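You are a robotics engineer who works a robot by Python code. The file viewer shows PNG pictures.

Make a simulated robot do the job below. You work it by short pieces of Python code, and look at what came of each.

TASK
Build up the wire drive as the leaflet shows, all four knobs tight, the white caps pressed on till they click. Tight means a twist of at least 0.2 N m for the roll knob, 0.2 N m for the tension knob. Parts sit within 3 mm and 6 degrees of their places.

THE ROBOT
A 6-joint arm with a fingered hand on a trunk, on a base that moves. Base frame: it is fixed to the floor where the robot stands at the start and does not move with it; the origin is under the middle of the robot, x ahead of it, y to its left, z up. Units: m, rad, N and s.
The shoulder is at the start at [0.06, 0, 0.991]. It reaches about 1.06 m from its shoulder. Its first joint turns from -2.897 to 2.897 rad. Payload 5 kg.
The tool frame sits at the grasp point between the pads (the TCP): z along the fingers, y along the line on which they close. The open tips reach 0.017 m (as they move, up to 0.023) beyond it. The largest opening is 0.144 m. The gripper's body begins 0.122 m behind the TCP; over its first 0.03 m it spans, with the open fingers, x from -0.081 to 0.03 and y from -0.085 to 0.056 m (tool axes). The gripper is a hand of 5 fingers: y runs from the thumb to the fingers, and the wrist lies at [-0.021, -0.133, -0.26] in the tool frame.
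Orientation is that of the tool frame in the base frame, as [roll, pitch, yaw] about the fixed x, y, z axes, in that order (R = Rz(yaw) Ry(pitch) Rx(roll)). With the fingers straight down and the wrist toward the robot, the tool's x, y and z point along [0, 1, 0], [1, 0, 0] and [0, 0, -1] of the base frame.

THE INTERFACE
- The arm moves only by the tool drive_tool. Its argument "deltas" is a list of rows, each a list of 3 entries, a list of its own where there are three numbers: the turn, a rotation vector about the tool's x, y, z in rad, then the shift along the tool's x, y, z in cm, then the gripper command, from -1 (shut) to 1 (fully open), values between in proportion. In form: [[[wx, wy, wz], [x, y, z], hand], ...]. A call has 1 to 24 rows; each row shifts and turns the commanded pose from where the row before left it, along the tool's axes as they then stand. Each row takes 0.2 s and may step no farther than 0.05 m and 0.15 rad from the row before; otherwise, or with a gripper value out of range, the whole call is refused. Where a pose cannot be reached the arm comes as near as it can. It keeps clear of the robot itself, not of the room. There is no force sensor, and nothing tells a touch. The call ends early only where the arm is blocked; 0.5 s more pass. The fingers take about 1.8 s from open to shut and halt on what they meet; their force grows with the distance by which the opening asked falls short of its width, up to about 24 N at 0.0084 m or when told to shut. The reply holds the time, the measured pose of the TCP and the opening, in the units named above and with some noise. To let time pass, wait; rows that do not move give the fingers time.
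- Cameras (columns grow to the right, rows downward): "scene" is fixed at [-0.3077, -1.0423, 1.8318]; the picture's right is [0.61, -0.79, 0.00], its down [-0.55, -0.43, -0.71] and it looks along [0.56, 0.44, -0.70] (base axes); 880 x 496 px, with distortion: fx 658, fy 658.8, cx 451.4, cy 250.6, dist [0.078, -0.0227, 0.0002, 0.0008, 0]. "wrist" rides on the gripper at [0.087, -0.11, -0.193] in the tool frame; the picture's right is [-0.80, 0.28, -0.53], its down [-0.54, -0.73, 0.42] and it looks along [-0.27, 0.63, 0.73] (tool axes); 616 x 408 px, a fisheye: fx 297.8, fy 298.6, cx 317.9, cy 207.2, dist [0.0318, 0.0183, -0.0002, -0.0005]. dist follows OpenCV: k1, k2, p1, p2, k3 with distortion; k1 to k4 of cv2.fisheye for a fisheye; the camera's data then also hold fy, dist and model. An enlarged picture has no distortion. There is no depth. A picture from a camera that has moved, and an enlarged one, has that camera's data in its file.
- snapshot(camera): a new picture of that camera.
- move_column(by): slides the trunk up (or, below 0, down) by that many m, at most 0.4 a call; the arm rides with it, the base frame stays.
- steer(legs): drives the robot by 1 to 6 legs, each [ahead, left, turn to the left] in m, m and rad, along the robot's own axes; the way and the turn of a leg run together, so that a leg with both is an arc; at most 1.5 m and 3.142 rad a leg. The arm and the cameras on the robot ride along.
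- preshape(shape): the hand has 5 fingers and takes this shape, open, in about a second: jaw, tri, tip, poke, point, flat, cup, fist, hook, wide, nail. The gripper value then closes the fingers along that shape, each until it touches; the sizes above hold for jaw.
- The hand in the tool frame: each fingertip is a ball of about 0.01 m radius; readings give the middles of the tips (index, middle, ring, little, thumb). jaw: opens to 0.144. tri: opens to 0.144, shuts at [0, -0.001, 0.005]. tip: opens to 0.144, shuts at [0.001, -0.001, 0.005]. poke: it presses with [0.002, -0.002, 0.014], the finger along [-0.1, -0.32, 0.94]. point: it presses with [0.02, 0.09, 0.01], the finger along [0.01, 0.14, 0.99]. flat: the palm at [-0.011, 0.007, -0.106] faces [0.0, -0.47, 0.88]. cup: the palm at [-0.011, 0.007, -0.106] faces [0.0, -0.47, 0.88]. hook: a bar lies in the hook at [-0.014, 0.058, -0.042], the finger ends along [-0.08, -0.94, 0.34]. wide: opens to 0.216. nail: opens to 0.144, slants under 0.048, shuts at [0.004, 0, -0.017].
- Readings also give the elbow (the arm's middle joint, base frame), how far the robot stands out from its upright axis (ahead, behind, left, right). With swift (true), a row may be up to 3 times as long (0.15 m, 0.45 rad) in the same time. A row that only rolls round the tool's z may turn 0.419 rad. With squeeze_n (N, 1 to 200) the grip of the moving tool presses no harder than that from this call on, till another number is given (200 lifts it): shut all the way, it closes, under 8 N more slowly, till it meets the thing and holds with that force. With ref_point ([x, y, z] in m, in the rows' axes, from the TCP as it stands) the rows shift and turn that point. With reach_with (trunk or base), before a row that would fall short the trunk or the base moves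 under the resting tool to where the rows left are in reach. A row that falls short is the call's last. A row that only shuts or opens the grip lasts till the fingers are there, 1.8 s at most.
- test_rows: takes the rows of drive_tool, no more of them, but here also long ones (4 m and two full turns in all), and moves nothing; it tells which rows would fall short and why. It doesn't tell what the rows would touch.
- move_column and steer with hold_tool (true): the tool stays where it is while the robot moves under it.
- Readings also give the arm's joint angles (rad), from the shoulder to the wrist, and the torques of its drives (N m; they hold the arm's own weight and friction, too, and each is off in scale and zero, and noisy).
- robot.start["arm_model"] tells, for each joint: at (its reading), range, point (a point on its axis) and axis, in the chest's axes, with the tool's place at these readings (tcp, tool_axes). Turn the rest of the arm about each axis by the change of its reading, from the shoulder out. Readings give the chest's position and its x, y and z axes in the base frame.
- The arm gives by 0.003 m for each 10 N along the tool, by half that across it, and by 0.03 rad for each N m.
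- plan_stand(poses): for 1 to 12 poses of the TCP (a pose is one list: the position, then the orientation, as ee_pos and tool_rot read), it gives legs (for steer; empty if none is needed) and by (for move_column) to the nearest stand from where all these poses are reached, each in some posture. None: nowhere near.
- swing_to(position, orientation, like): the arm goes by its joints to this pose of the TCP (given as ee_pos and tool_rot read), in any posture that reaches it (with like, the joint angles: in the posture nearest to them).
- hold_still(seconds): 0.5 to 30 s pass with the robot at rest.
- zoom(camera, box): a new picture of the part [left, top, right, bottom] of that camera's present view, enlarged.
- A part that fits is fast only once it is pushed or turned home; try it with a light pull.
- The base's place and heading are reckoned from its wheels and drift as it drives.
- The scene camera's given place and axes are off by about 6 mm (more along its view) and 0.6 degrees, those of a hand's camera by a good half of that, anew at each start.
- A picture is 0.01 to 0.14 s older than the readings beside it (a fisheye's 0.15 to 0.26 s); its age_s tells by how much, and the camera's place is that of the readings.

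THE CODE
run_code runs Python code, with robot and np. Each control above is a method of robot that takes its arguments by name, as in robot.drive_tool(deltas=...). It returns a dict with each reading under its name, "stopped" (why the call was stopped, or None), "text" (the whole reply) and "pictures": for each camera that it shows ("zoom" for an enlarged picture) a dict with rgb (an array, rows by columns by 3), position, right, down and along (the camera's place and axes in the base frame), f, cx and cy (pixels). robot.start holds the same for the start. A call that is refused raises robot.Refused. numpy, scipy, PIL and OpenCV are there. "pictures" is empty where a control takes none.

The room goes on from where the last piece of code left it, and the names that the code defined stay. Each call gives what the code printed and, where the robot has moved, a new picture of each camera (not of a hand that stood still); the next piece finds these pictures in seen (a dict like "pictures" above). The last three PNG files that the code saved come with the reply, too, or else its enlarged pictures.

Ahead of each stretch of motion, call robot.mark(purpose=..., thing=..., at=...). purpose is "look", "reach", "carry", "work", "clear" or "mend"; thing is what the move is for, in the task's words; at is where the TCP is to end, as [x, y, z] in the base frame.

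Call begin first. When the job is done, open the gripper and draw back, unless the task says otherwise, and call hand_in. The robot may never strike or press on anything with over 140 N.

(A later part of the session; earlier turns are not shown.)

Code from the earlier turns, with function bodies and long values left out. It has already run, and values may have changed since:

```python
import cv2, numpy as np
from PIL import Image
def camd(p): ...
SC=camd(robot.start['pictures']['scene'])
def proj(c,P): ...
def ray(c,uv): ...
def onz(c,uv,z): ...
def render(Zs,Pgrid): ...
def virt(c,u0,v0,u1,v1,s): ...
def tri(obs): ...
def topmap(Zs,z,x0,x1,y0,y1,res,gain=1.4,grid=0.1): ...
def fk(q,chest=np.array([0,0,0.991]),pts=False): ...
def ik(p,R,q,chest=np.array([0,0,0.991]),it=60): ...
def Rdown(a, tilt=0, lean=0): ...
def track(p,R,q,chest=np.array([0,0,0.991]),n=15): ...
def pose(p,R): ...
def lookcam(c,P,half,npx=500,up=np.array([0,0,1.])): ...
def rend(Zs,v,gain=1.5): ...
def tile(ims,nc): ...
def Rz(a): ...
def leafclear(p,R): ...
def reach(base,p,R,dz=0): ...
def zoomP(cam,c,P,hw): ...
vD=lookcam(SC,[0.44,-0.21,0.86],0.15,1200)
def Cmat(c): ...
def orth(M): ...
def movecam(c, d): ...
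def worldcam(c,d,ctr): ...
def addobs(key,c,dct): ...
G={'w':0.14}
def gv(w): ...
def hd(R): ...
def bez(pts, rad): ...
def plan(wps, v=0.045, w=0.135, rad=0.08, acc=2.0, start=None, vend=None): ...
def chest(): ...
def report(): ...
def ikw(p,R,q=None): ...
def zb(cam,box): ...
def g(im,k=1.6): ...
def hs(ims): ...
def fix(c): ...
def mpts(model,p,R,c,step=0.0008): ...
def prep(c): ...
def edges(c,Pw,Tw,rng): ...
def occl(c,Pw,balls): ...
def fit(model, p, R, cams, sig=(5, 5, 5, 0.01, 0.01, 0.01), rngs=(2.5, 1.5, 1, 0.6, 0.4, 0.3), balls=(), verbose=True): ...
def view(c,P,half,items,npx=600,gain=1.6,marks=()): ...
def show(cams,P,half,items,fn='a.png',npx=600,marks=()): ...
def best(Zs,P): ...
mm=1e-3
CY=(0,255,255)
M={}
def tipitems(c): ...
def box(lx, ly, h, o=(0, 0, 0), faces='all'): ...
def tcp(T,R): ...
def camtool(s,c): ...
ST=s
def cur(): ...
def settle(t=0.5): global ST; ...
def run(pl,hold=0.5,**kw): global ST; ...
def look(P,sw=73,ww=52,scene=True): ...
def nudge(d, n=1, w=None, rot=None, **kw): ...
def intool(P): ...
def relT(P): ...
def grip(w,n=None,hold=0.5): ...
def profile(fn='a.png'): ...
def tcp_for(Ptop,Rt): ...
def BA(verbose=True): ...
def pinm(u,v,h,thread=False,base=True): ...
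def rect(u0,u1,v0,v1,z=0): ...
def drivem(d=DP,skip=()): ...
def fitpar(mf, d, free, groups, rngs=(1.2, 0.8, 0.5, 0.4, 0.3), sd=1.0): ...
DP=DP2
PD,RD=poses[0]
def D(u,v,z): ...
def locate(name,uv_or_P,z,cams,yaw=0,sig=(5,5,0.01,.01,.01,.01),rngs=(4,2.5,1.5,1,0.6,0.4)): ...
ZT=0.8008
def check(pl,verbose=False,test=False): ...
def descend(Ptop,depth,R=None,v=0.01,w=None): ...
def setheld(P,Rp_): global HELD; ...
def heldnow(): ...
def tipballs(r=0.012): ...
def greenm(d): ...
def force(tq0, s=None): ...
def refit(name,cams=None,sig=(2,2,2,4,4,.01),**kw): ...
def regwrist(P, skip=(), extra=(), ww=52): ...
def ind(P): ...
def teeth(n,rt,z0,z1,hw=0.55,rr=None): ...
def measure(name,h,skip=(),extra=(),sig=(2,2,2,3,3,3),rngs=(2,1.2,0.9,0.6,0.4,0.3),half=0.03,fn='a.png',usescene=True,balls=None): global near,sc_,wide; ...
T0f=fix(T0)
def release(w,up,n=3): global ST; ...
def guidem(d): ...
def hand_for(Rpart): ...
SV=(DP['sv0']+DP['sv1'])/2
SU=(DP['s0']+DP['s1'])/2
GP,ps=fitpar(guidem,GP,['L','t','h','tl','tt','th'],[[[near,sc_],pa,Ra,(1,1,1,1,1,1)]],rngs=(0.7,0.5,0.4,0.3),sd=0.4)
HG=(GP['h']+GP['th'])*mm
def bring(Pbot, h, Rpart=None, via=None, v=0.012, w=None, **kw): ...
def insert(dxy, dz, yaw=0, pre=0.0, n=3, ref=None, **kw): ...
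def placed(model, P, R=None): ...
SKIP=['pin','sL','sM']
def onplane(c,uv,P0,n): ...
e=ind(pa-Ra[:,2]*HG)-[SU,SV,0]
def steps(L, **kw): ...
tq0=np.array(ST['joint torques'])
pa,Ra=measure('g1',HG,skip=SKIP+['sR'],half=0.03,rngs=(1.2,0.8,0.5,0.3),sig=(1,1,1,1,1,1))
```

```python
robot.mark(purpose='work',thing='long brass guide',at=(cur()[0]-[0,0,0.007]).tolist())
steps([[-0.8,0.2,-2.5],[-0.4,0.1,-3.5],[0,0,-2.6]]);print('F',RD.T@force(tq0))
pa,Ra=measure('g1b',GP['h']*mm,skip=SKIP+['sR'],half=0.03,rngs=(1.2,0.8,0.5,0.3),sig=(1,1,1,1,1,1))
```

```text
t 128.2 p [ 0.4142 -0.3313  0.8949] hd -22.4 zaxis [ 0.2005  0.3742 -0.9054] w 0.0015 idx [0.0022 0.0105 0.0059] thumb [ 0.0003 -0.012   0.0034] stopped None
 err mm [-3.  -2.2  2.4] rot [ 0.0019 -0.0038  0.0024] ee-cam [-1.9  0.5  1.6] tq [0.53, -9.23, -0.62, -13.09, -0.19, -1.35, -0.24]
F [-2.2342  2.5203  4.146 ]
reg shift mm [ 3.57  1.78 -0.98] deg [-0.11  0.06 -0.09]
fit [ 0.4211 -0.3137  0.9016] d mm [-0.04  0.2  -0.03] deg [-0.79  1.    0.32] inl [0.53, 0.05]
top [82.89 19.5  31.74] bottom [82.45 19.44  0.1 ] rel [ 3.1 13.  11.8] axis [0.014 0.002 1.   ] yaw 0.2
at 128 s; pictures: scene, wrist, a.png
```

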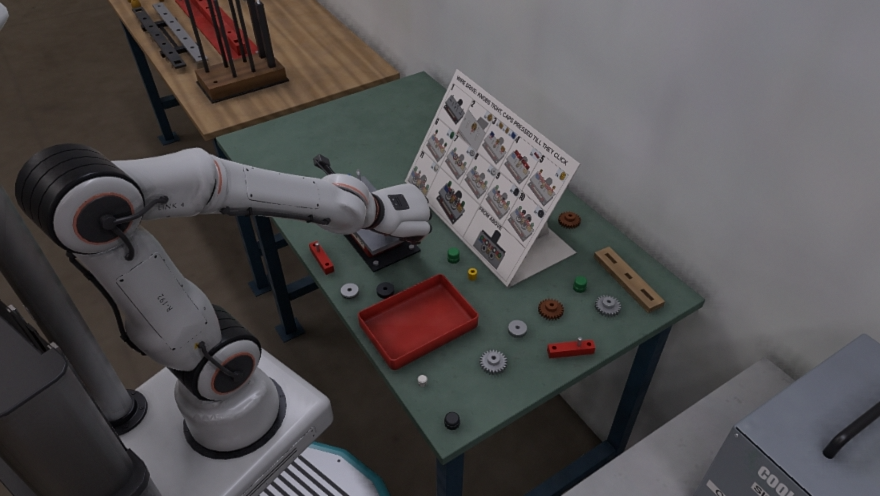

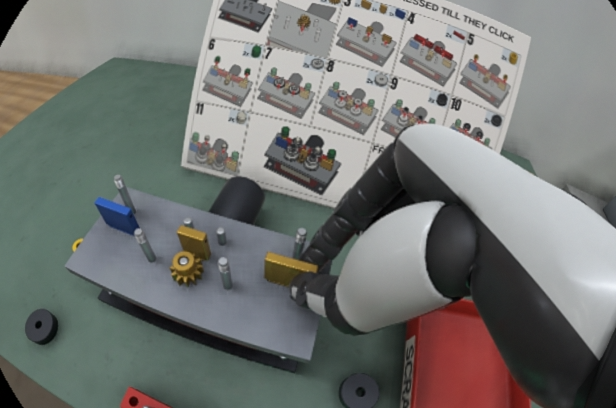

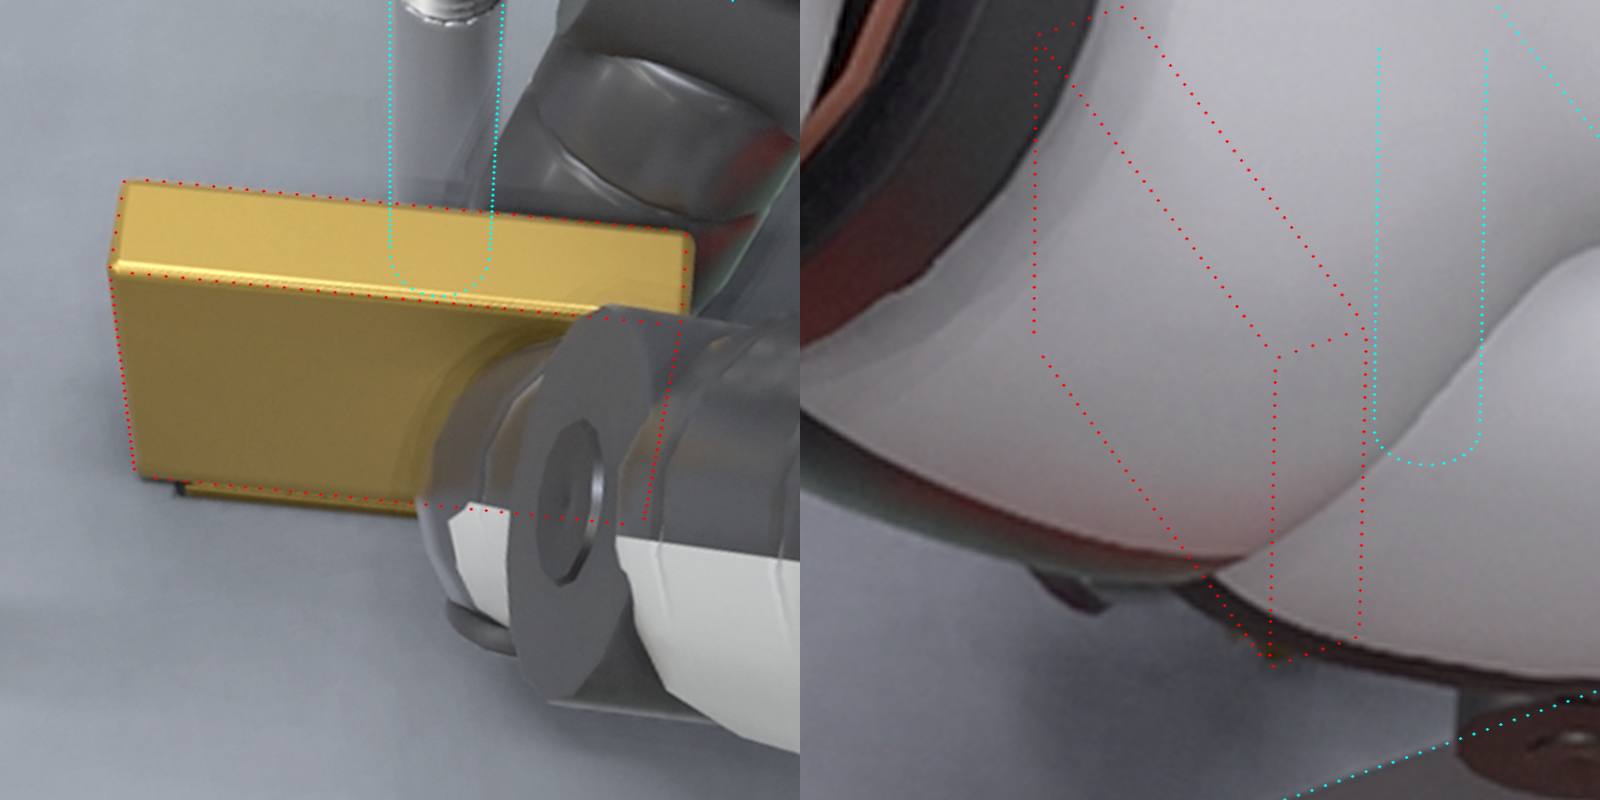

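```python
SKIP=['pin','sL','sM','sR']
# arm: origin at the top face, midway between the holes; +x toward the stud's hole, the roll pin at -x
def armm(d):
    L=box(d['L']*mm,d['w']*mm,d['h']*mm,(d['c']*mm,0,0))
    L+=[('c',d['r']*mm,0,'all',[s*d['s']*mm,0]) for s in (-1,1)]
    o=[d['p']*mm,0];L+=[('s',4*mm,1*mm,(d['ph']-2.5)*mm,o),('c',3.2*mm,(d['ph']-0.3)*mm,(2.0,2*np.pi-2.0),o),('c',4*mm,0,'front',o)]
    return L
AP=dict(L=88,w=20,h=18,c=0,r=4.5,s=34.1,p=-13.6,ph=22)
vDf=fix(vD)
hA=onz(vDf,(245,998),ZT+0.018);hB=onz(vDf,(158,816),ZT+0.018);print(hA,hB,np.linalg.norm(hA-hB))
hC=onz(T0f,(1238,1040),ZT+0.018);hD=onz(T0f,(1359,1027),ZT+0.018);print(hC,hD,np.linalg.norm(hC-hD))
ang=lambda d:np.degrees(np.arctan2(d[1],d[0]))
s1=fix(zoomP('scene',fix(SC),(hA+hB)/2,73));s2=fix(zoomP('scene',fix(SC),(hC+hD)/2,73))
AP,ps=fitpar(armm,AP,['L','w','h','c','r','p','ph'],[[[s1],(hA+hB)/2,Rz(ang(hA-hB)),(3,3,.01,.01,.01,2)],[[s2],(hC+hD)/2,Rz(ang(hC-hD)),(3,3,.01,.01,.01,2)]],rngs=(2.5,1.5,1,0.6,0.4),sd=2)
print(AP,[(p_,hd(R_)) for p_,R_ in ps]);ARM=ps
Image.fromarray(np.hstack([view(c,p_,0.06,[(armm(AP),p_,R_,CY)],800) for c,(p_,R_) in zip((s1,s2),ps)])).save('a.png')
for t in (0,-5,-10):
    R=Rdown(hd(ps[0][1])-2,t,-4);print(t,[ikw(tcp(ps[0][0]+[0,0,dz],R),R,np.array([-0.5,-0.1,0,2.2,-1,0.8,1.2]))[:2] for dz in (-0.006,0.04)])
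```

```text
[ 0.301  -0.2394  0.8188] [ 0.325  -0.1754  0.8188] 0.06837556199063652
[ 0.4139 -0.7376  0.8188] [ 0.4629 -0.7852  0.8188] 0.06828995713476786
inl [0.97 0.97]
{'L': np.float64(87.99), 'w': np.float64(19.93), 'h': np.float64(19.27), 'c': np.float64(0.06), 'r': np.float64(4.38), 's': 34.1, 'p': np.float64(-13.53), 'ph': np.float64(21.44)} [(array([ 0.3129, -0.2075,  0.8188]), np.float64(-20.842682986909395)), (array([ 0.4386, -0.7613,  0.8188]), np.float64(-134.23255602756012))]
0 [(array([-0.7593, -0.1361,  0.    ,  2.5442, -1.3212,  0.8652,  1.7811]), np.float64(4.1900362701946943e-07)), (array([-0.7593, -0.2452,  0.    ,  2.5016, -1.2174,  0.9586,  1.5692]), np.float64(2.6430909690450706e-07))]
-5 [(array([-0.7876, -0.0808,  0.    ,  2.4856, -1.2976,  0.959 ,  1.6793]), np.float64(3.397103631325869e-07)), (array([-0.7875, -0.1846,  0.    ,  2.4447, -1.2223,  1.0541,  1.491 ]), np.float64(2.069361395109144e-07))]
-10 [(array([-0.8123, -0.0228,  0.    ,  2.4269, -1.2859,  1.0511,  1.5864]), np.float64(3.06866592720141e-07)), (array([-0.8123, -0.1223,  0.    ,  2.3881, -1.2327,  1.1467,  1.4157]), np.float64(1.7901517758779677e-07))]
at 128 s; pictures: a.png
```

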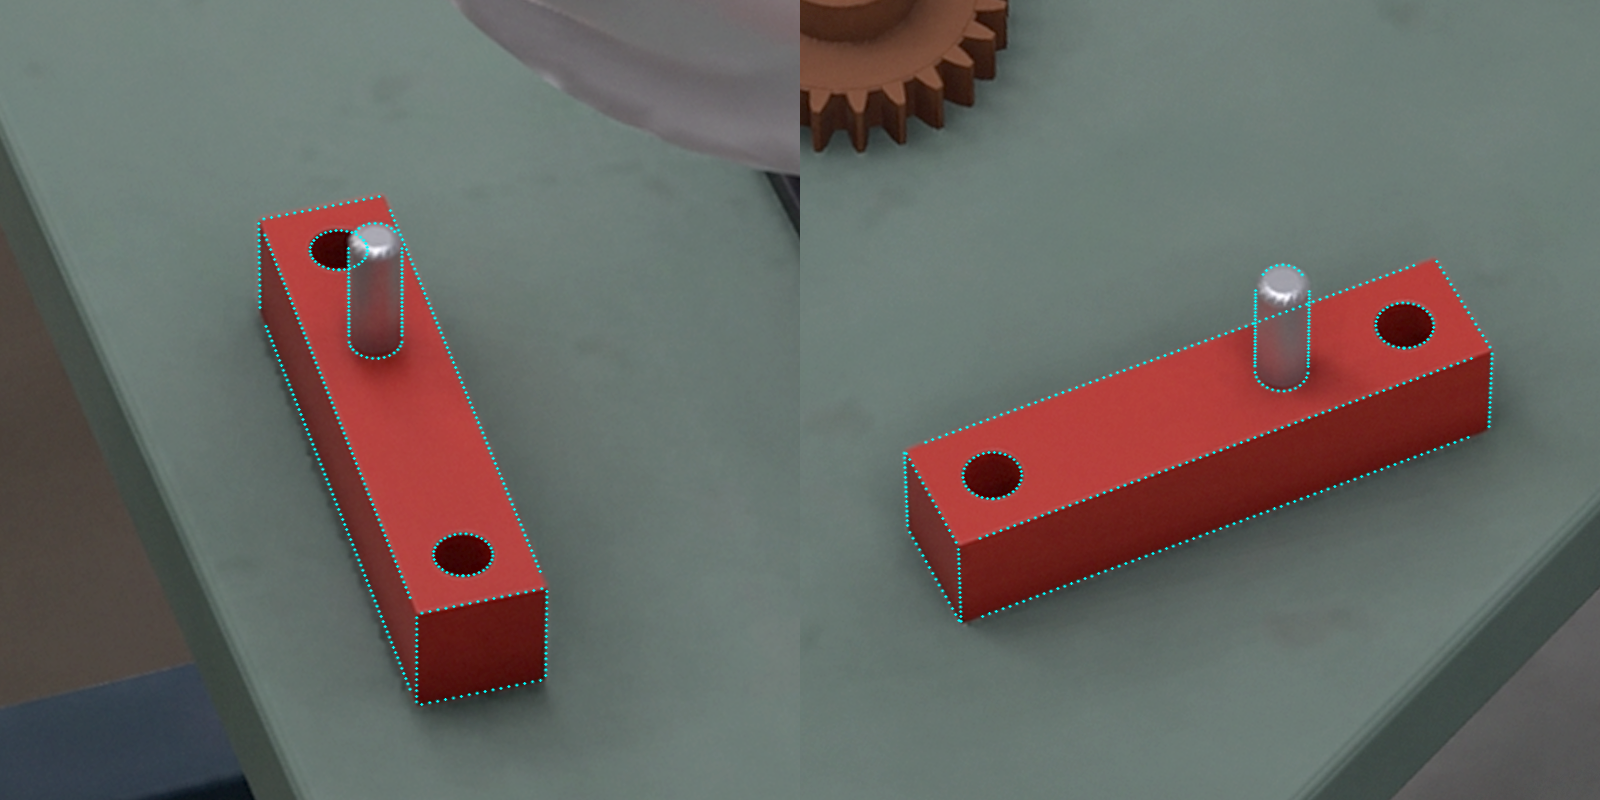

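```python
AP['h']=18.8;M['arm']=armm(AP);HA=AP['h']*mm
robot.mark(purpose='clear',thing='long brass guide',at=(cur()[0]+[0,0,0.06]).tolist())
release(0.0135,0)
Pg,Rg_=ARM[0];Rg=Rdown(hd(Rg_)-1.5,-3,-4)
p,R=cur();tg=tcp(Pg+[0,0,0.034],Rg)
pl=plan([(p+[0,0,0.062]+RD[:,0]*0.006,None,None),([0.385,-0.27,0.965],Rdown(-25,3,-4),0.034),(tg+[0,0,0.085],Rg,None),(tg,Rg,None)],rad=0.05,v=0.036)
if check(pl):
    robot.mark(purpose='reach',thing='right red arm',at=tcp(Pg-[0,0,0.006],Rg).tolist());run(pl)
    cs_=look(Pg,ww=75)
    pa,Ra=fit(M['arm'],Pg,Rg_,cs_[:1],sig=(5,5,2,.01,.01,1),rngs=(5,3,1.5,1,.6,.4),balls=tipballs());print(relT(pa),hd(Ra))
    Image.fromarray(np.hstack([view(c,pa,0.06,tipitems(c)+[(M['arm'],pa,Ra,CY)],800) for c in cs_])).save('a.png')
```

```text
rows 12 ikerr 0.0000 maxdq 0.59 sv 0.019 q4 2.33..2.52 q [-0.78 -0.2   0.    2.48 -1.23  1.    1.54] leaf ('tip', np.float64(0.153))
t 133.4 p [ 0.3101 -0.2062  0.8559] hd -22.3 zaxis [ 0.043  -0.0716 -0.9965] w 0.0351 idx [0.0008 0.0272 0.0049] thumb [ 0.     -0.0285  0.0034] stopped None
 err mm [-3.3  1.9 -1.8] rot [ 0.0033  0.0015 -0.0019] ee-cam [-1.  -2.5  1.1] tq [0.27, -12.13, -0.53, -13.3, -2.0, 0.09, 0.01]
fit [ 0.3099 -0.2077  0.8215] d mm [-3.06 -0.23  2.71] deg [ 0.    0.   -0.09] inl [0.51]
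[  0.2821  -2.1569 -29.4948] -20.934987852257407
at 133 s; pictures: scene, wrist, a.png
```

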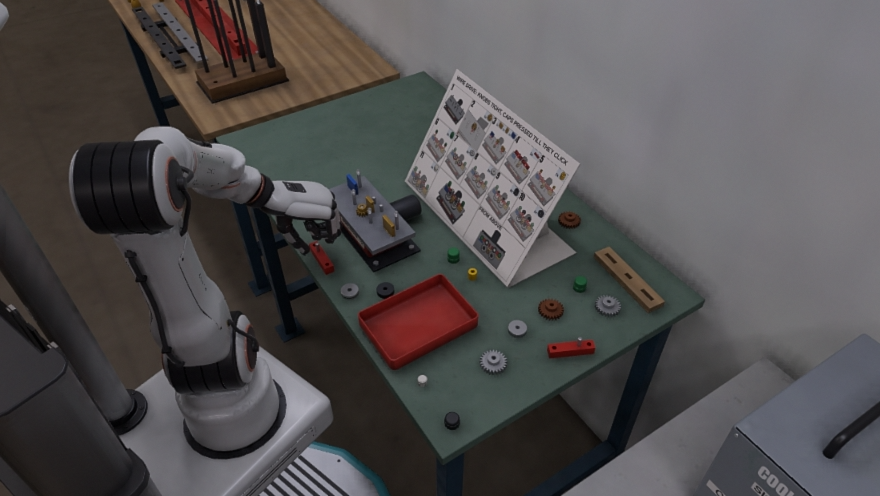

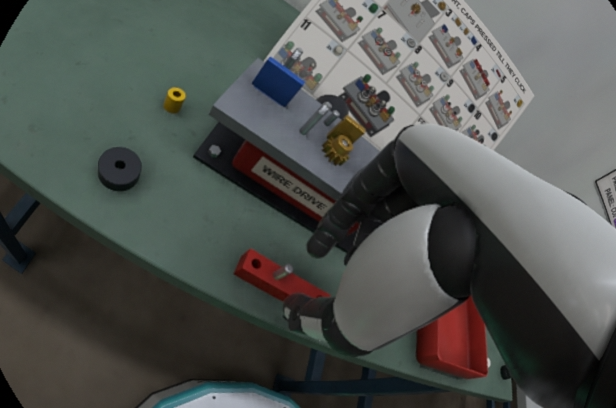

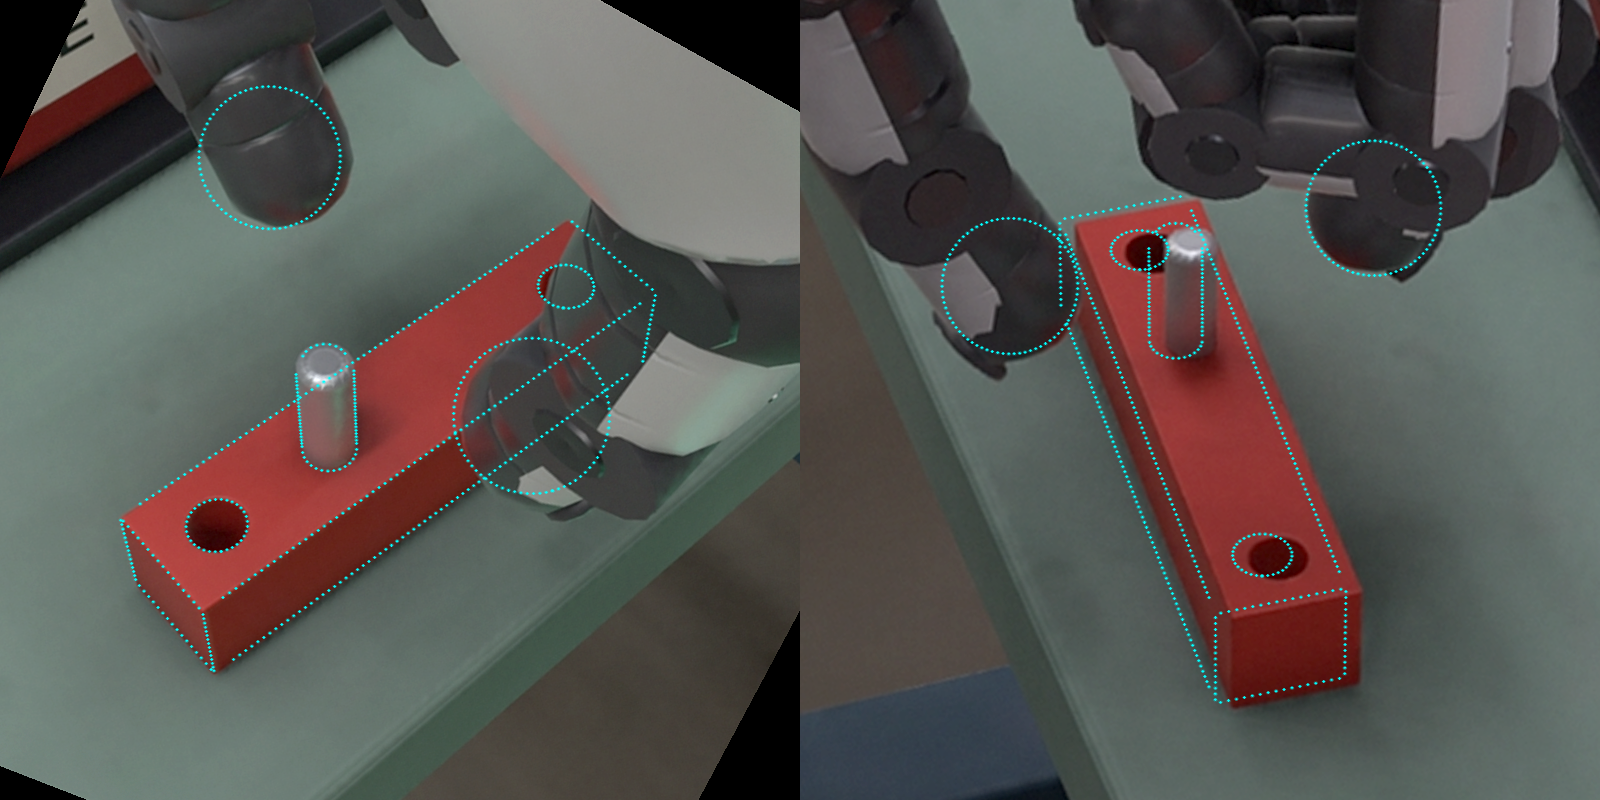

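```python
tq0=np.array(ST['joint torques'])
descend(pa+Ra[:,0]*0.0003,0.006,Rg);print('F',force(tq0))
cs_=look(pa,ww=75)
pa,Ra=fit(M['arm'],pa,Ra,cs_[:1],sig=(4,4,2,.01,.01,1),rngs=(3,2,1.5,1,.6,.4),balls=tipballs());d=Ra.T@relT(pa);print(d)
im1=[view(c,pa,0.05,tipitems(c)+[(M['arm'],pa,Ra,CY)]) for c in cs_]
if abs(d[0])<2 and abs(d[1])<3 and 4.8<d[2]<9:
    setheld(pa,Ra);grip(0,14)
    robot.mark(purpose='carry',thing='right red arm',at=D(50,38,20).tolist())
    p,R=cur();run(plan([(p+[0,0,0.02],None,None)],v=0.008,acc=1))
    P_,R_=heldnow();cs_=look(P_,ww=75);pa,Ra,_=refit('arm',cs_[:1],sig=(3,3,2,4,4,4),rngs=(3,2,1.5,1,.6,.4))
    im1+=[view(c,pa,0.05,[(M['arm'],pa,Ra,CY)]) for c in cs_]
Image.fromarray(tile(im1,2)).save('a.png')
```

```text
t 135.3 p [ 0.3094 -0.2104  0.8215] hd -22.2 zaxis [ 0.041  -0.0737 -0.9964] w 0.0351 idx [0.0008 0.0272 0.0049] thumb [ 0.     -0.0285  0.0034] stopped None
 err mm [-0.8 -1.7  1.1] rot [ 0.0012  0.0035 -0.0018] ee-cam [-0.1  1.1  0.5] tq [-0.06, -13.32, -0.46, -12.42, -1.76, 0.45, 0.0]
F [ 4.7149  0.8958 -4.1954]
fit [ 0.3083 -0.2094  0.822 ] d mm [-1.56 -1.71  0.49] deg [0.   0.   0.07] inl [0.56]
[-0.0698 -0.6857  5.3686]
t 137.5 p [ 0.3094 -0.2103  0.8213] hd -22.2 zaxis [ 0.0409 -0.0738 -0.9964] w 0.0194 idx [0.0006 0.0195 0.0051] thumb [-0.0001 -0.0165  0.004 ] stopped None
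 err mm [-0.   0.1 -0.2] rot [-0.0001  0.0001 -0.    ] ee-cam [0.  1.  0.4] tq [-0.26, -13.16, -0.28, -12.71, -1.87, 0.46, 0.03]
t 139.3 p [ 0.3099 -0.2112  0.8415] hd -22.4 zaxis [ 0.0406 -0.0737 -0.9965] w 0.0194 idx [0.0006 0.0195 0.0051] thumb [-0.0001 -0.0165  0.004 ] stopped None
 err mm [ 0.5 -0.9  0.2] rot [ 0.0002  0.0002 -0.0021] ee-cam [-0.7 -1.2  2. ] tq [-0.07, -11.95, -0.46, -13.46, -1.97, 0.32, -0.02]
fit [ 0.3095 -0.2104  0.8429] d mm [ 0.72 -0.15  0.91] deg [0.56 1.06 0.01] inl [0.56]
rel [0.1106 0.1596 6.2743] axis [ 0.0189 -0.01    0.9998]
at 139 s; pictures: scene, wrist, a.png
```

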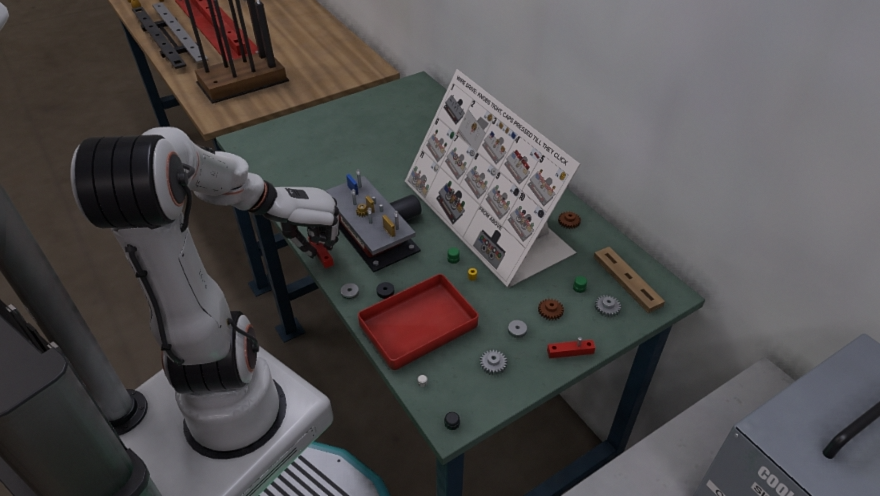

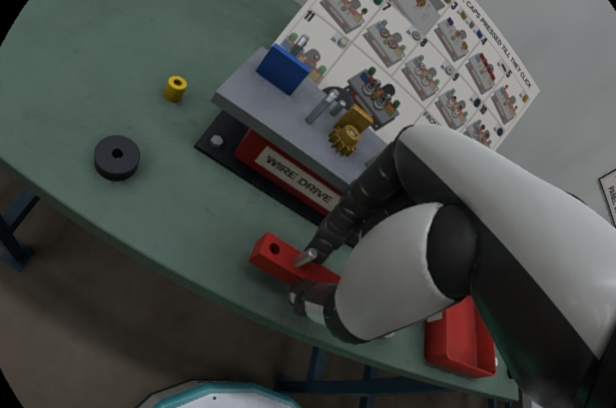

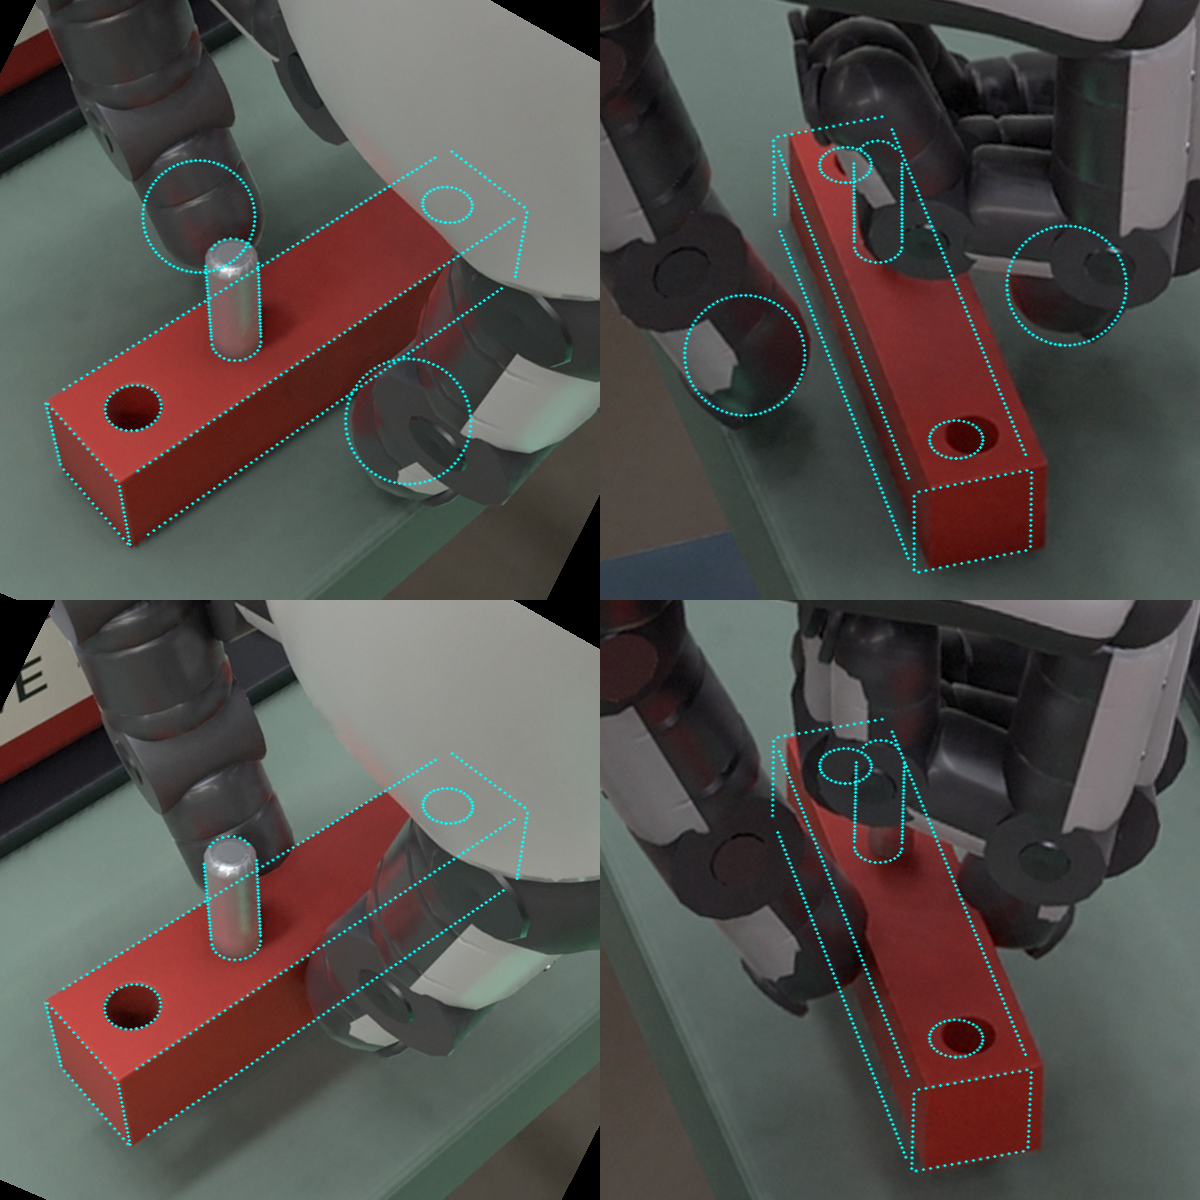

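```python
setheld(pa,Ra);p,R=cur()
Rd=hand_for(RD);AU=(DP['tu']+DP['pu'])/2
tgt=tcp_for(D(AU,DP['v'],DP['th']+8+AP['h']),Rd)-np.array([3,1,-1])*mm
pl=plan([(p*[1,1,0]+[0,0,0.965],None,None),(tgt*[1,1,0]+[0,0,0.968],Rd,None),(tgt,Rd,None)],rad=0.06,v=0.035)
if check(pl):
    run(pl)
    pa,Ra=measure('arm',HA,skip=SKIP,sig=(3,3,3,3,3,3),rngs=(3,2,1.2,0.9,0.6,0.4),half=0.06)
def holes(P,R,sg=1):
    print('stud hole',(ind(P+R@np.array([AP['s']*mm,0,-HA]))-[sg*DP['tu'],DP['v'],0]).round(2),'pivot hole',(ind(P+R@np.array([-AP['s']*mm,0,-HA]))-[sg*DP['pu'],DP['v'],0]).round(2))
holes(pa,Ra)
```

```text
rows 10 ikerr 0.0000 maxdq 0.13 sv 0.084 q4 2.19..2.50 q [-0.35 -0.15  0.    2.2  -1.01  0.8   1.01] leaf ('tip', np.float64(0.161))
t 142.1 p [ 0.4466 -0.288   0.9475] hd -19.7 zaxis [ 0.0621 -0.0819 -0.9947] w 0.0194 idx [0.0006 0.0195 0.0051] thumb [-0.0007 -0.0155  0.0028] stopped None
 err mm [0.  2.4 2.8] rot [-0.0039 -0.0004 -0.0011] ee-cam [-2.4 -0.3  0.1] tq [-0.08, -16.6, -0.49, -16.18, -1.91, -1.04, 0.06]
reg shift mm [ 2.92  0.04 -1.62] deg [0.08 0.15 0.04]
fit [ 0.4494 -0.2875  0.9465] d mm [ 0.34 -0.37 -0.68] deg [-0.32 -0.22  0.04] inl [0.54, 0.6]
top [48.99 38.13 76.62] bottom [49.13 38.2  57.82] rel [ 0.3 -0.2  5.6] axis [-0.007 -0.004  1.   ] yaw 0.0
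stud hole [-1.01  0.04 58.07] pivot hole [-1.03  0.03 57.57]
at 142 s; pictures: scene, wrist, a.png
```

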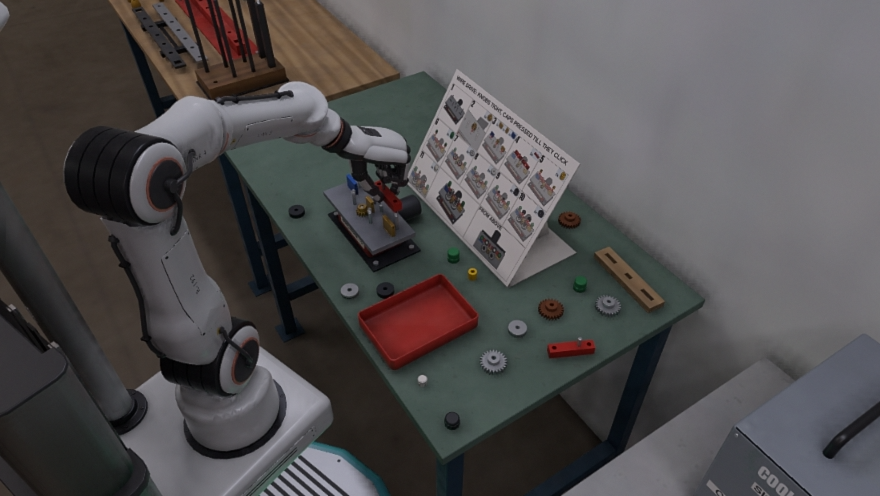

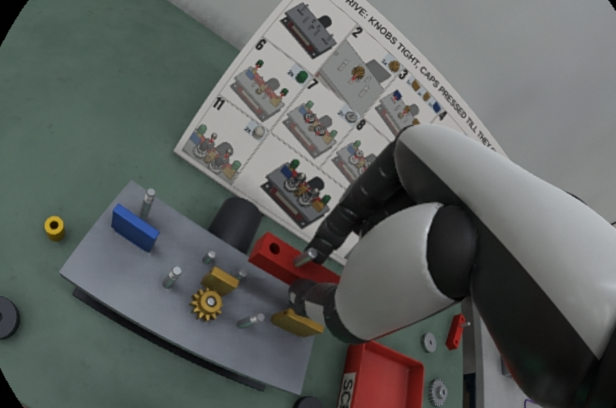

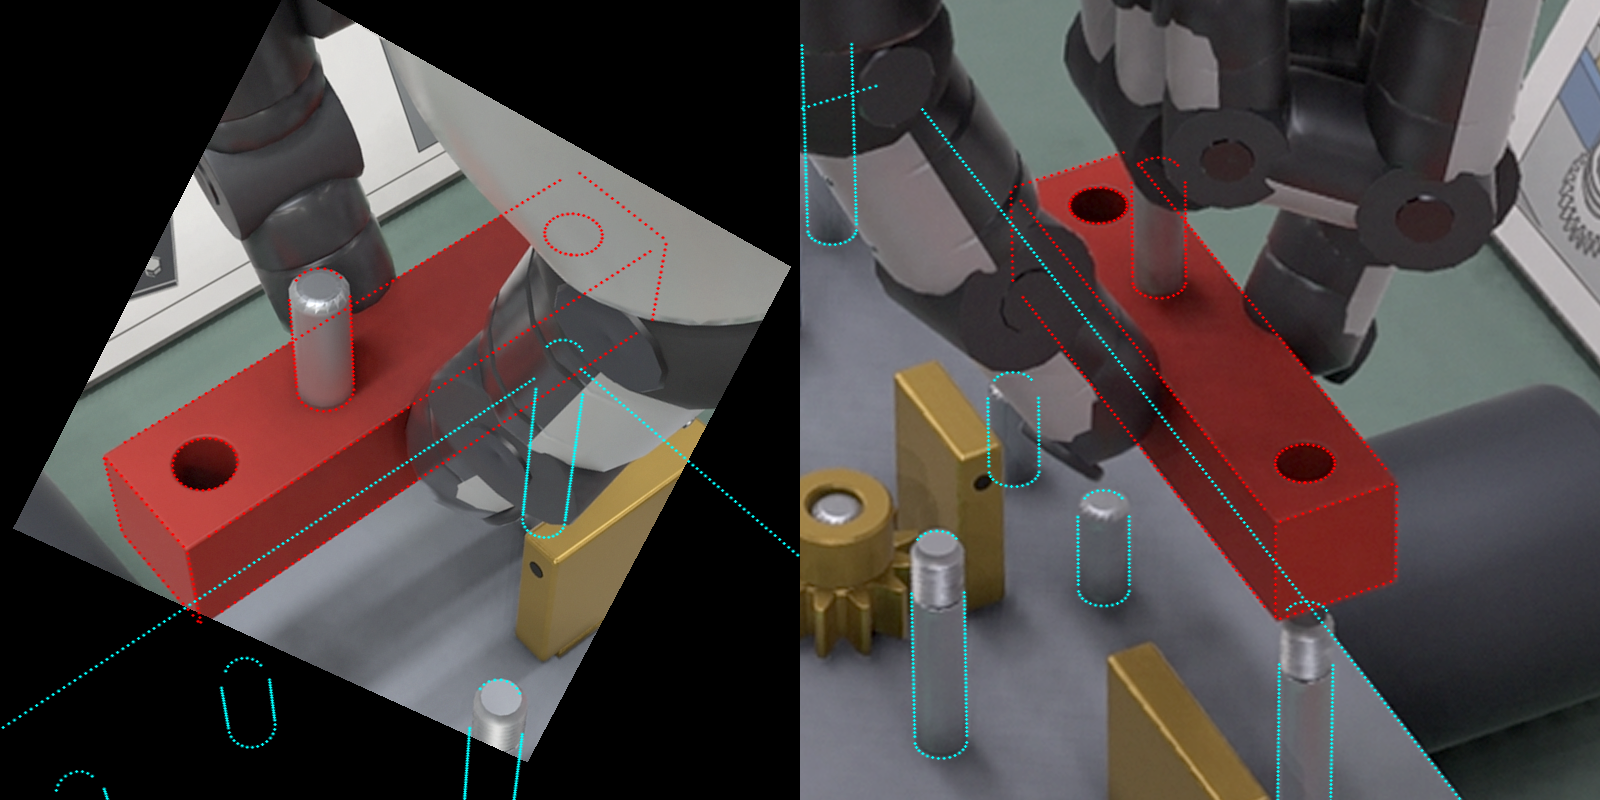

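```python
steps([[0.9,0,-3],[0,0,-4.5]])
pa,Ra=measure('arm',HA,skip=SKIP,rngs=(1.5,0.9,0.6,0.4),half=0.06);holes(pa,Ra)
```

```text
t 143.5 p [ 0.4458 -0.2905  0.9392] hd -19.6 zaxis [ 0.0633 -0.0821 -0.9946] w 0.0176 idx [0.0006 0.0195 0.0051] thumb [ 0.0002 -0.0173  0.0047] stopped None
 err mm [-3.4 -1.8  0.9] rot [-0.0016 -0.0038  0.0004] ee-cam [-0.8 -0.6  0.6] tq [0.07, -16.26, -0.63, -16.52, -1.79, -1.02, 0.01]
reg shift mm [ 3.46  0.87 -1.13] deg [ 0.07  0.2  -0.01]
fit [ 0.4492 -0.2891  0.9383] d mm [-0.05  0.09 -0.49] deg [-0.47 -1.31 -0.34] inl [0.54, 0.6]
top [50.64 38.41 68.35] bottom [50.8  38.96 49.56] rel [ 0.3 -0.1  5.1] axis [-0.008 -0.029  1.   ] yaw -0.3
stud hole [ 0.66  0.59 49.84] pivot hole [ 0.64  0.98 49.28]
at 143 s; pictures: scene, wrist, a.png
```

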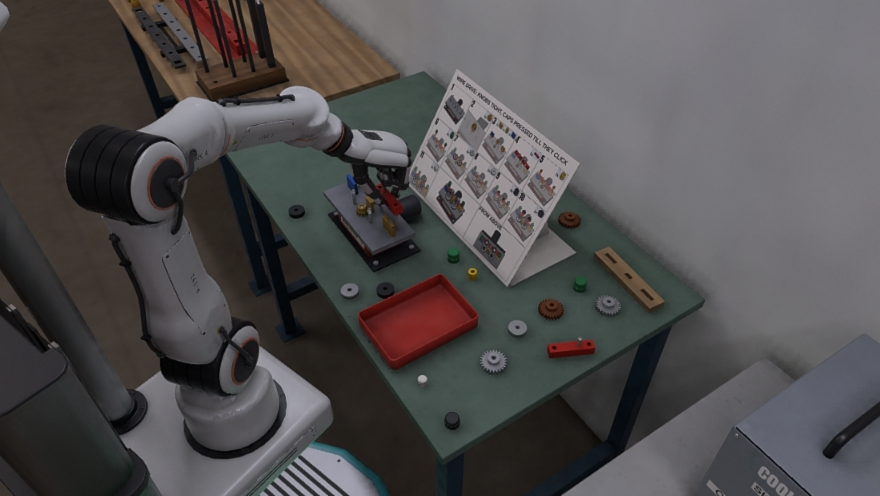

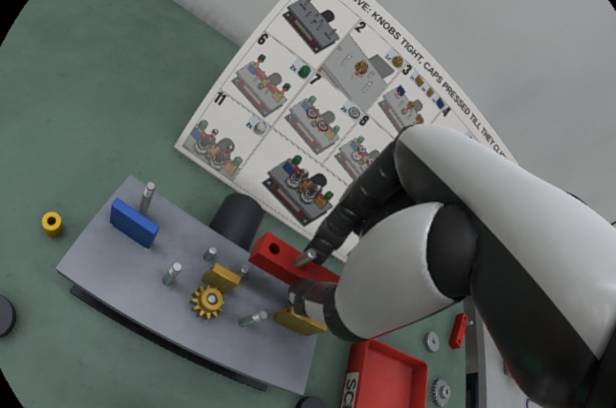

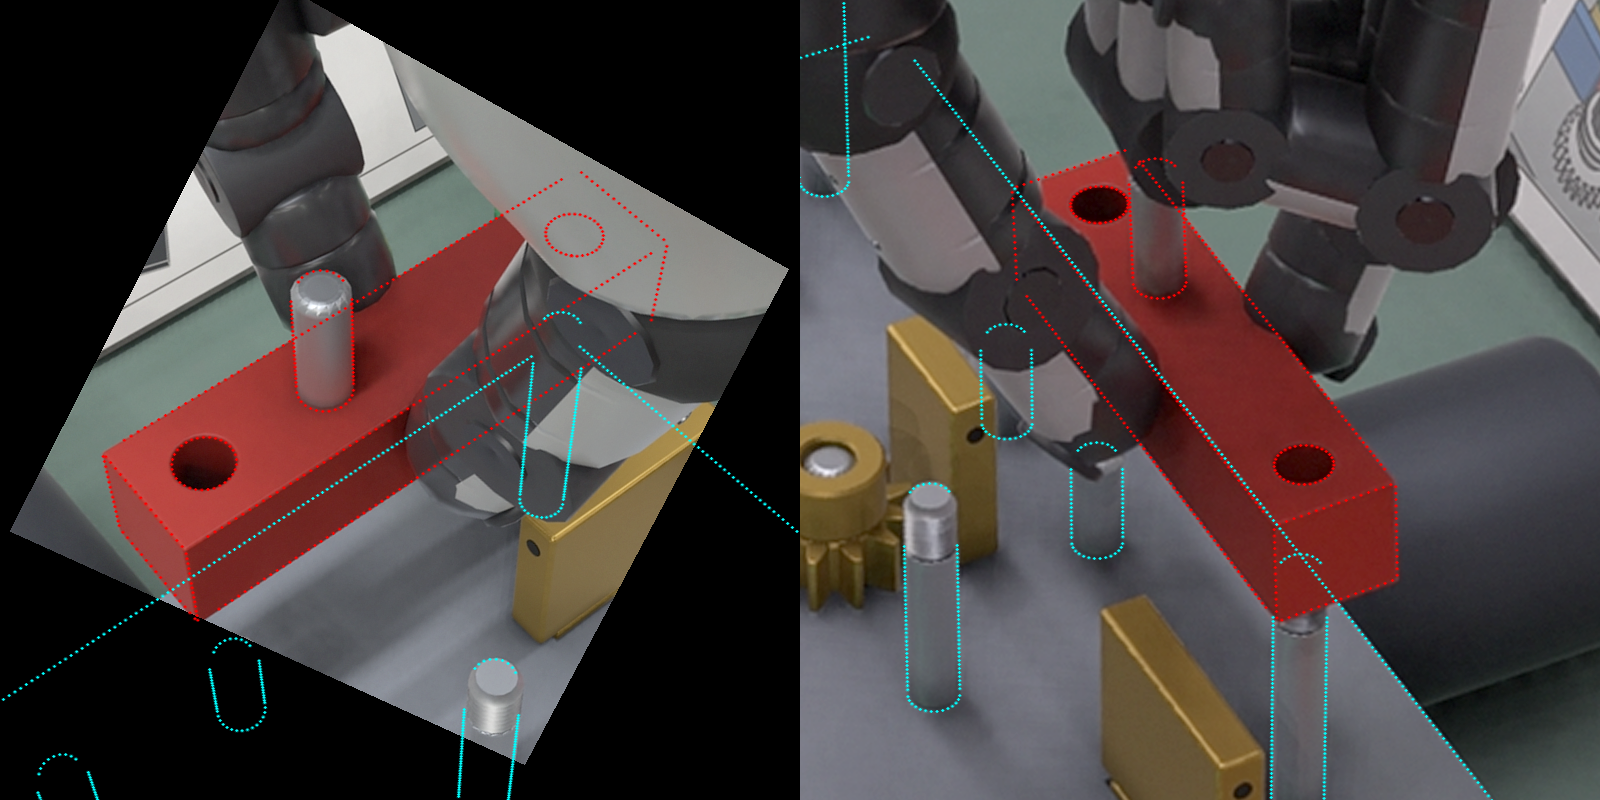

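```python
tq0=np.array(ST['joint torques'])
nudge(RD@np.array([-0.4,-0.3,-0.8])*mm,1,rot=-RD[:,0]*0.024,hold=0)
steps([[0,0,-2],[0,0,-3],[0,0,-4]]);print('F',RD.T@force(tq0))
pa,Ra=measure('arm',HA,skip=SKIP,rngs=(1.5,0.9,0.6,0.4),half=0.06);holes(pa,Ra)
```

```text
t 143.9 p [ 0.4464 -0.2901  0.9376] hd -19.7 zaxis [ 0.0405 -0.0747 -0.9964] w 0.0176 idx [0.0006 0.0195 0.0051] thumb [ 0.0002 -0.0173  0.0047] stopped None
 err mm [-2.7 -0.9  0.3] rot [-0.0014 -0.0034 -0.0006] ee-cam [-1.3 -1.   0. ] tq [0.57, -16.77, -0.54, -16.53, -1.73, -0.97, 0.04]
t 145.5 p [ 0.4453 -0.2888  0.9292] hd -19.8 zaxis [ 0.0431 -0.0733 -0.9964] w 0.0176 idx [0.0006 0.0195 0.0051] thumb [ 0.0002 -0.0173  0.0047] stopped None
 err mm [-1.1  1.2  0.6] rot [ 0.0015 -0.0027 -0.0017] ee-cam [-1.9 -1.1  0.8] tq [0.07, -17.1, -0.43, -16.52, -1.73, -0.98, 0.01]
F [-0.4961  1.4259 -1.5758]
reg shift mm [ 3.32 -0.11 -1.76] deg [0.01 0.09 0.13]
fit [ 0.4485 -0.2884  0.9276] d mm [-0.02  0.05 -0.09] deg [ 0.1  -0.04 -0.22] inl [0.56, 0.62]
top [50.15 37.55 57.67] bottom [50.24 37.72 38.87] rel [ 0.4 -0.1  5. ] axis [-0.005 -0.009  1.   ] yaw -0.5
stud hole [ 0.09 -0.77 39.02] pivot hole [ 0.08 -0.13 38.71]
at 145 s; pictures: scene, wrist, a.png
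```

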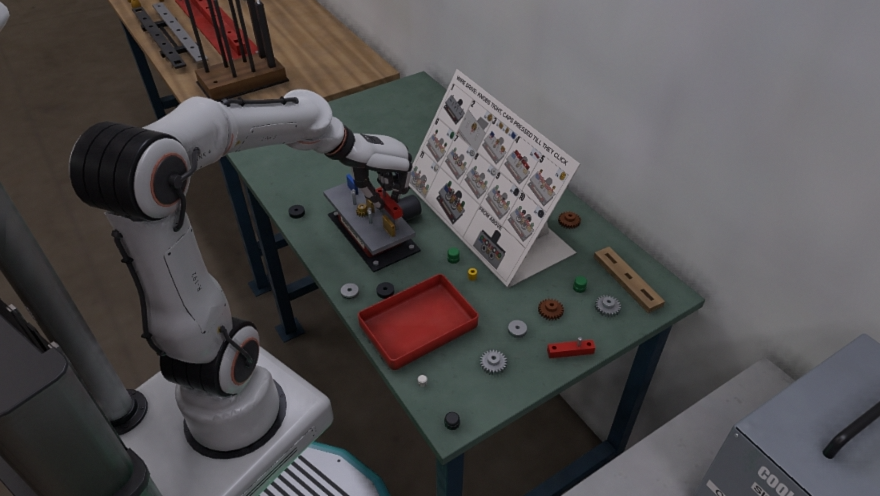

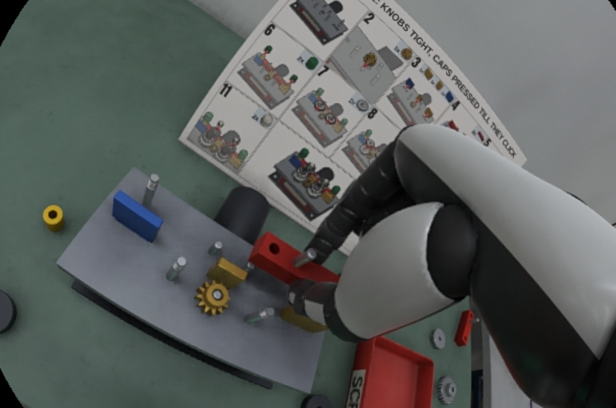

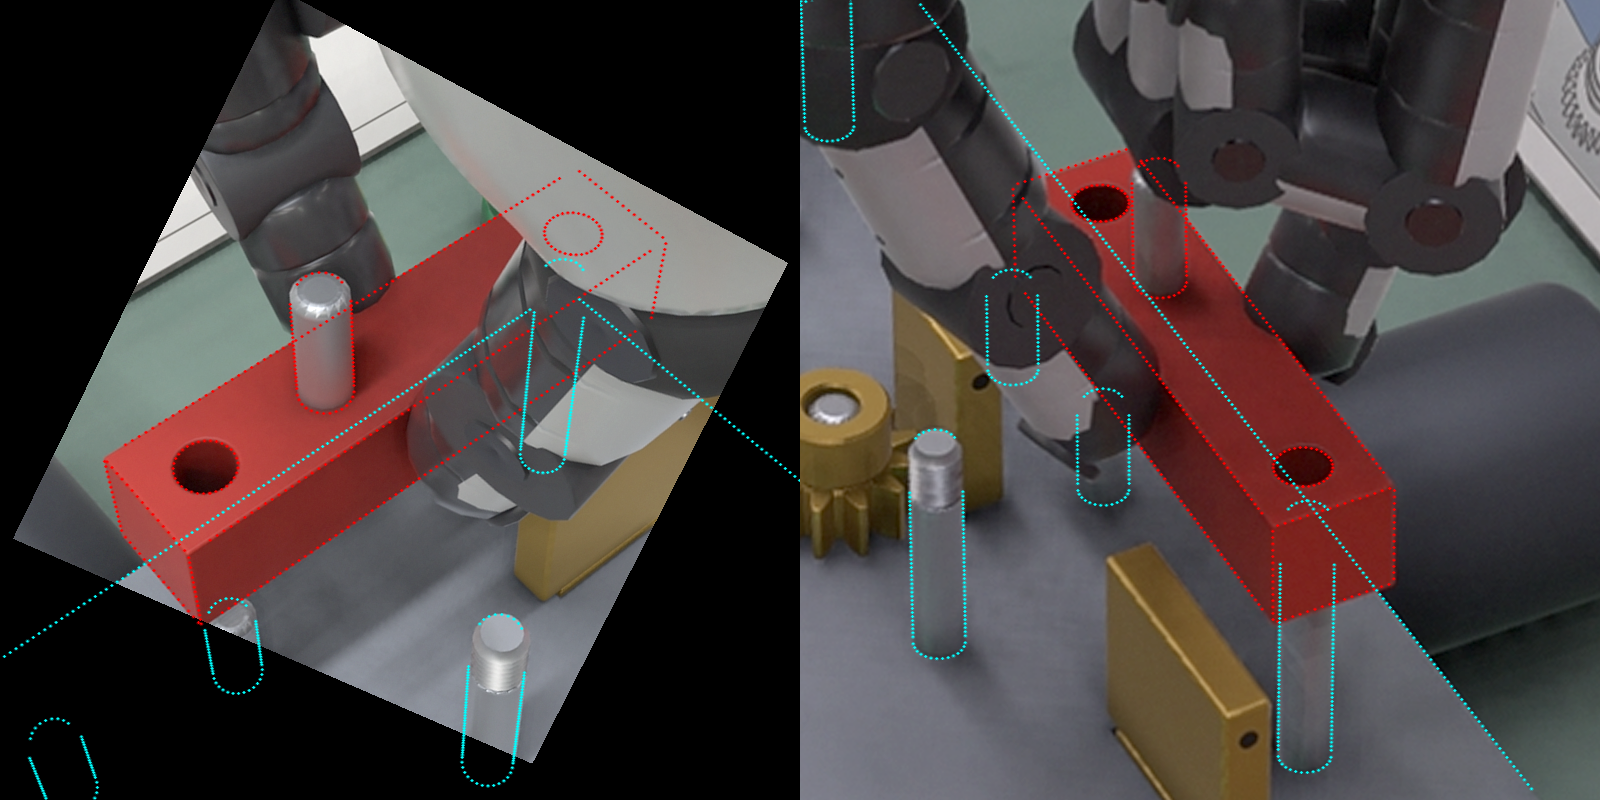

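```python
steps([[0,0.4,-4],[0,0,-6],[0,0,-6],[0,0,-3]]);print('F',RD.T@force(tq0))
pa,Ra=measure('arm',HA,skip=SKIP,rngs=(1.5,0.9,0.6,0.4),half=0.06);holes(pa,Ra)
e=ind(pa+Ra@np.array([-AP['s']*mm,0,-HA]))-[DP['pu'],DP['v'],0]
if np.hypot(e[0],e[1])<1.0 and e[2]<22:
    tq0=np.array(ST['joint torques'])
    steps([[0,-e[1]*0.5,-2.5],[0,0,-3.5],[0,0,-4]]);print('F',RD.T@force(tq0))
    pa,Ra=measure('arm',HA,skip=SKIP,rngs=(1.5,0.9,0.6,0.4),half=0.06);holes(pa,Ra)
```

```text
t 147.1 p [ 0.4462 -0.2883  0.9076] hd -19.6 zaxis [ 0.0441 -0.0731 -0.9963] w 0.0176 idx [0.0006 0.0195 0.0051] thumb [ 0.0015 -0.0172  0.0043] stopped None
 err mm [-2.8  0.7 -0.9] rot [-0.0001 -0.0023  0.0004] ee-cam [ 0.3 -2.3 -0.2] tq [-0.04, -16.99, -0.27, -16.12, -1.61, -0.83, 0.04]
F [-0.7382  2.4161 -1.6121]
reg shift mm [ 2.87 -1.17 -1.05] deg [0.04 0.14 0.  ]
fit [ 0.449  -0.2889  0.9067] d mm [ 0.04 -0.02  0.05] deg [ 1.24 -0.41  0.23] inl [0.53, 0.46]
top [50.57 38.23 36.78] bottom [50.22 38.4  17.99] rel [ 0.4 -0.1  5.1] axis [ 0.019 -0.009  1.   ] yaw -0.3
stud hole [ 0.08  0.06 17.35] pivot hole [ 0.07  0.39 18.62]
t 148.6 p [ 0.4456 -0.2902  0.8976] hd -19.7 zaxis [ 0.0426 -0.0733 -0.9964] w 0.0173 idx [0.0006 0.0195 0.0051] thumb [ 0.0001 -0.0166  0.0033] stopped None
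 err mm [-3.3 -0.8  1.1] rot [-0.0008 -0.001  -0.0013] ee-cam [-0.7  0.   0.4] tq [0.22, -17.85, -0.43, -15.89, -1.79, -0.58, 0.05]
F [-1.4082  1.5771 -1.8991]
reg shift mm [ 3.45  0.62 -0.81] deg [0.05 0.1  0.09]
fit [ 0.4487 -0.289   0.8969] d mm [-0.19  0.1  -0.04] deg [-0.73  0.19  0.39] inl [0.49, 0.51]
top [50.71 38.05 26.99] bottom [50.6  38.21  8.19] rel [0.2 0.  5. ] axis [ 0.005 -0.009  1.   ] yaw 0.1
stud hole [0.46 0.12 8.01] pivot hole [ 0.45 -0.03  8.37]
at 149 s; pictures: scene, wrist, a.png
```

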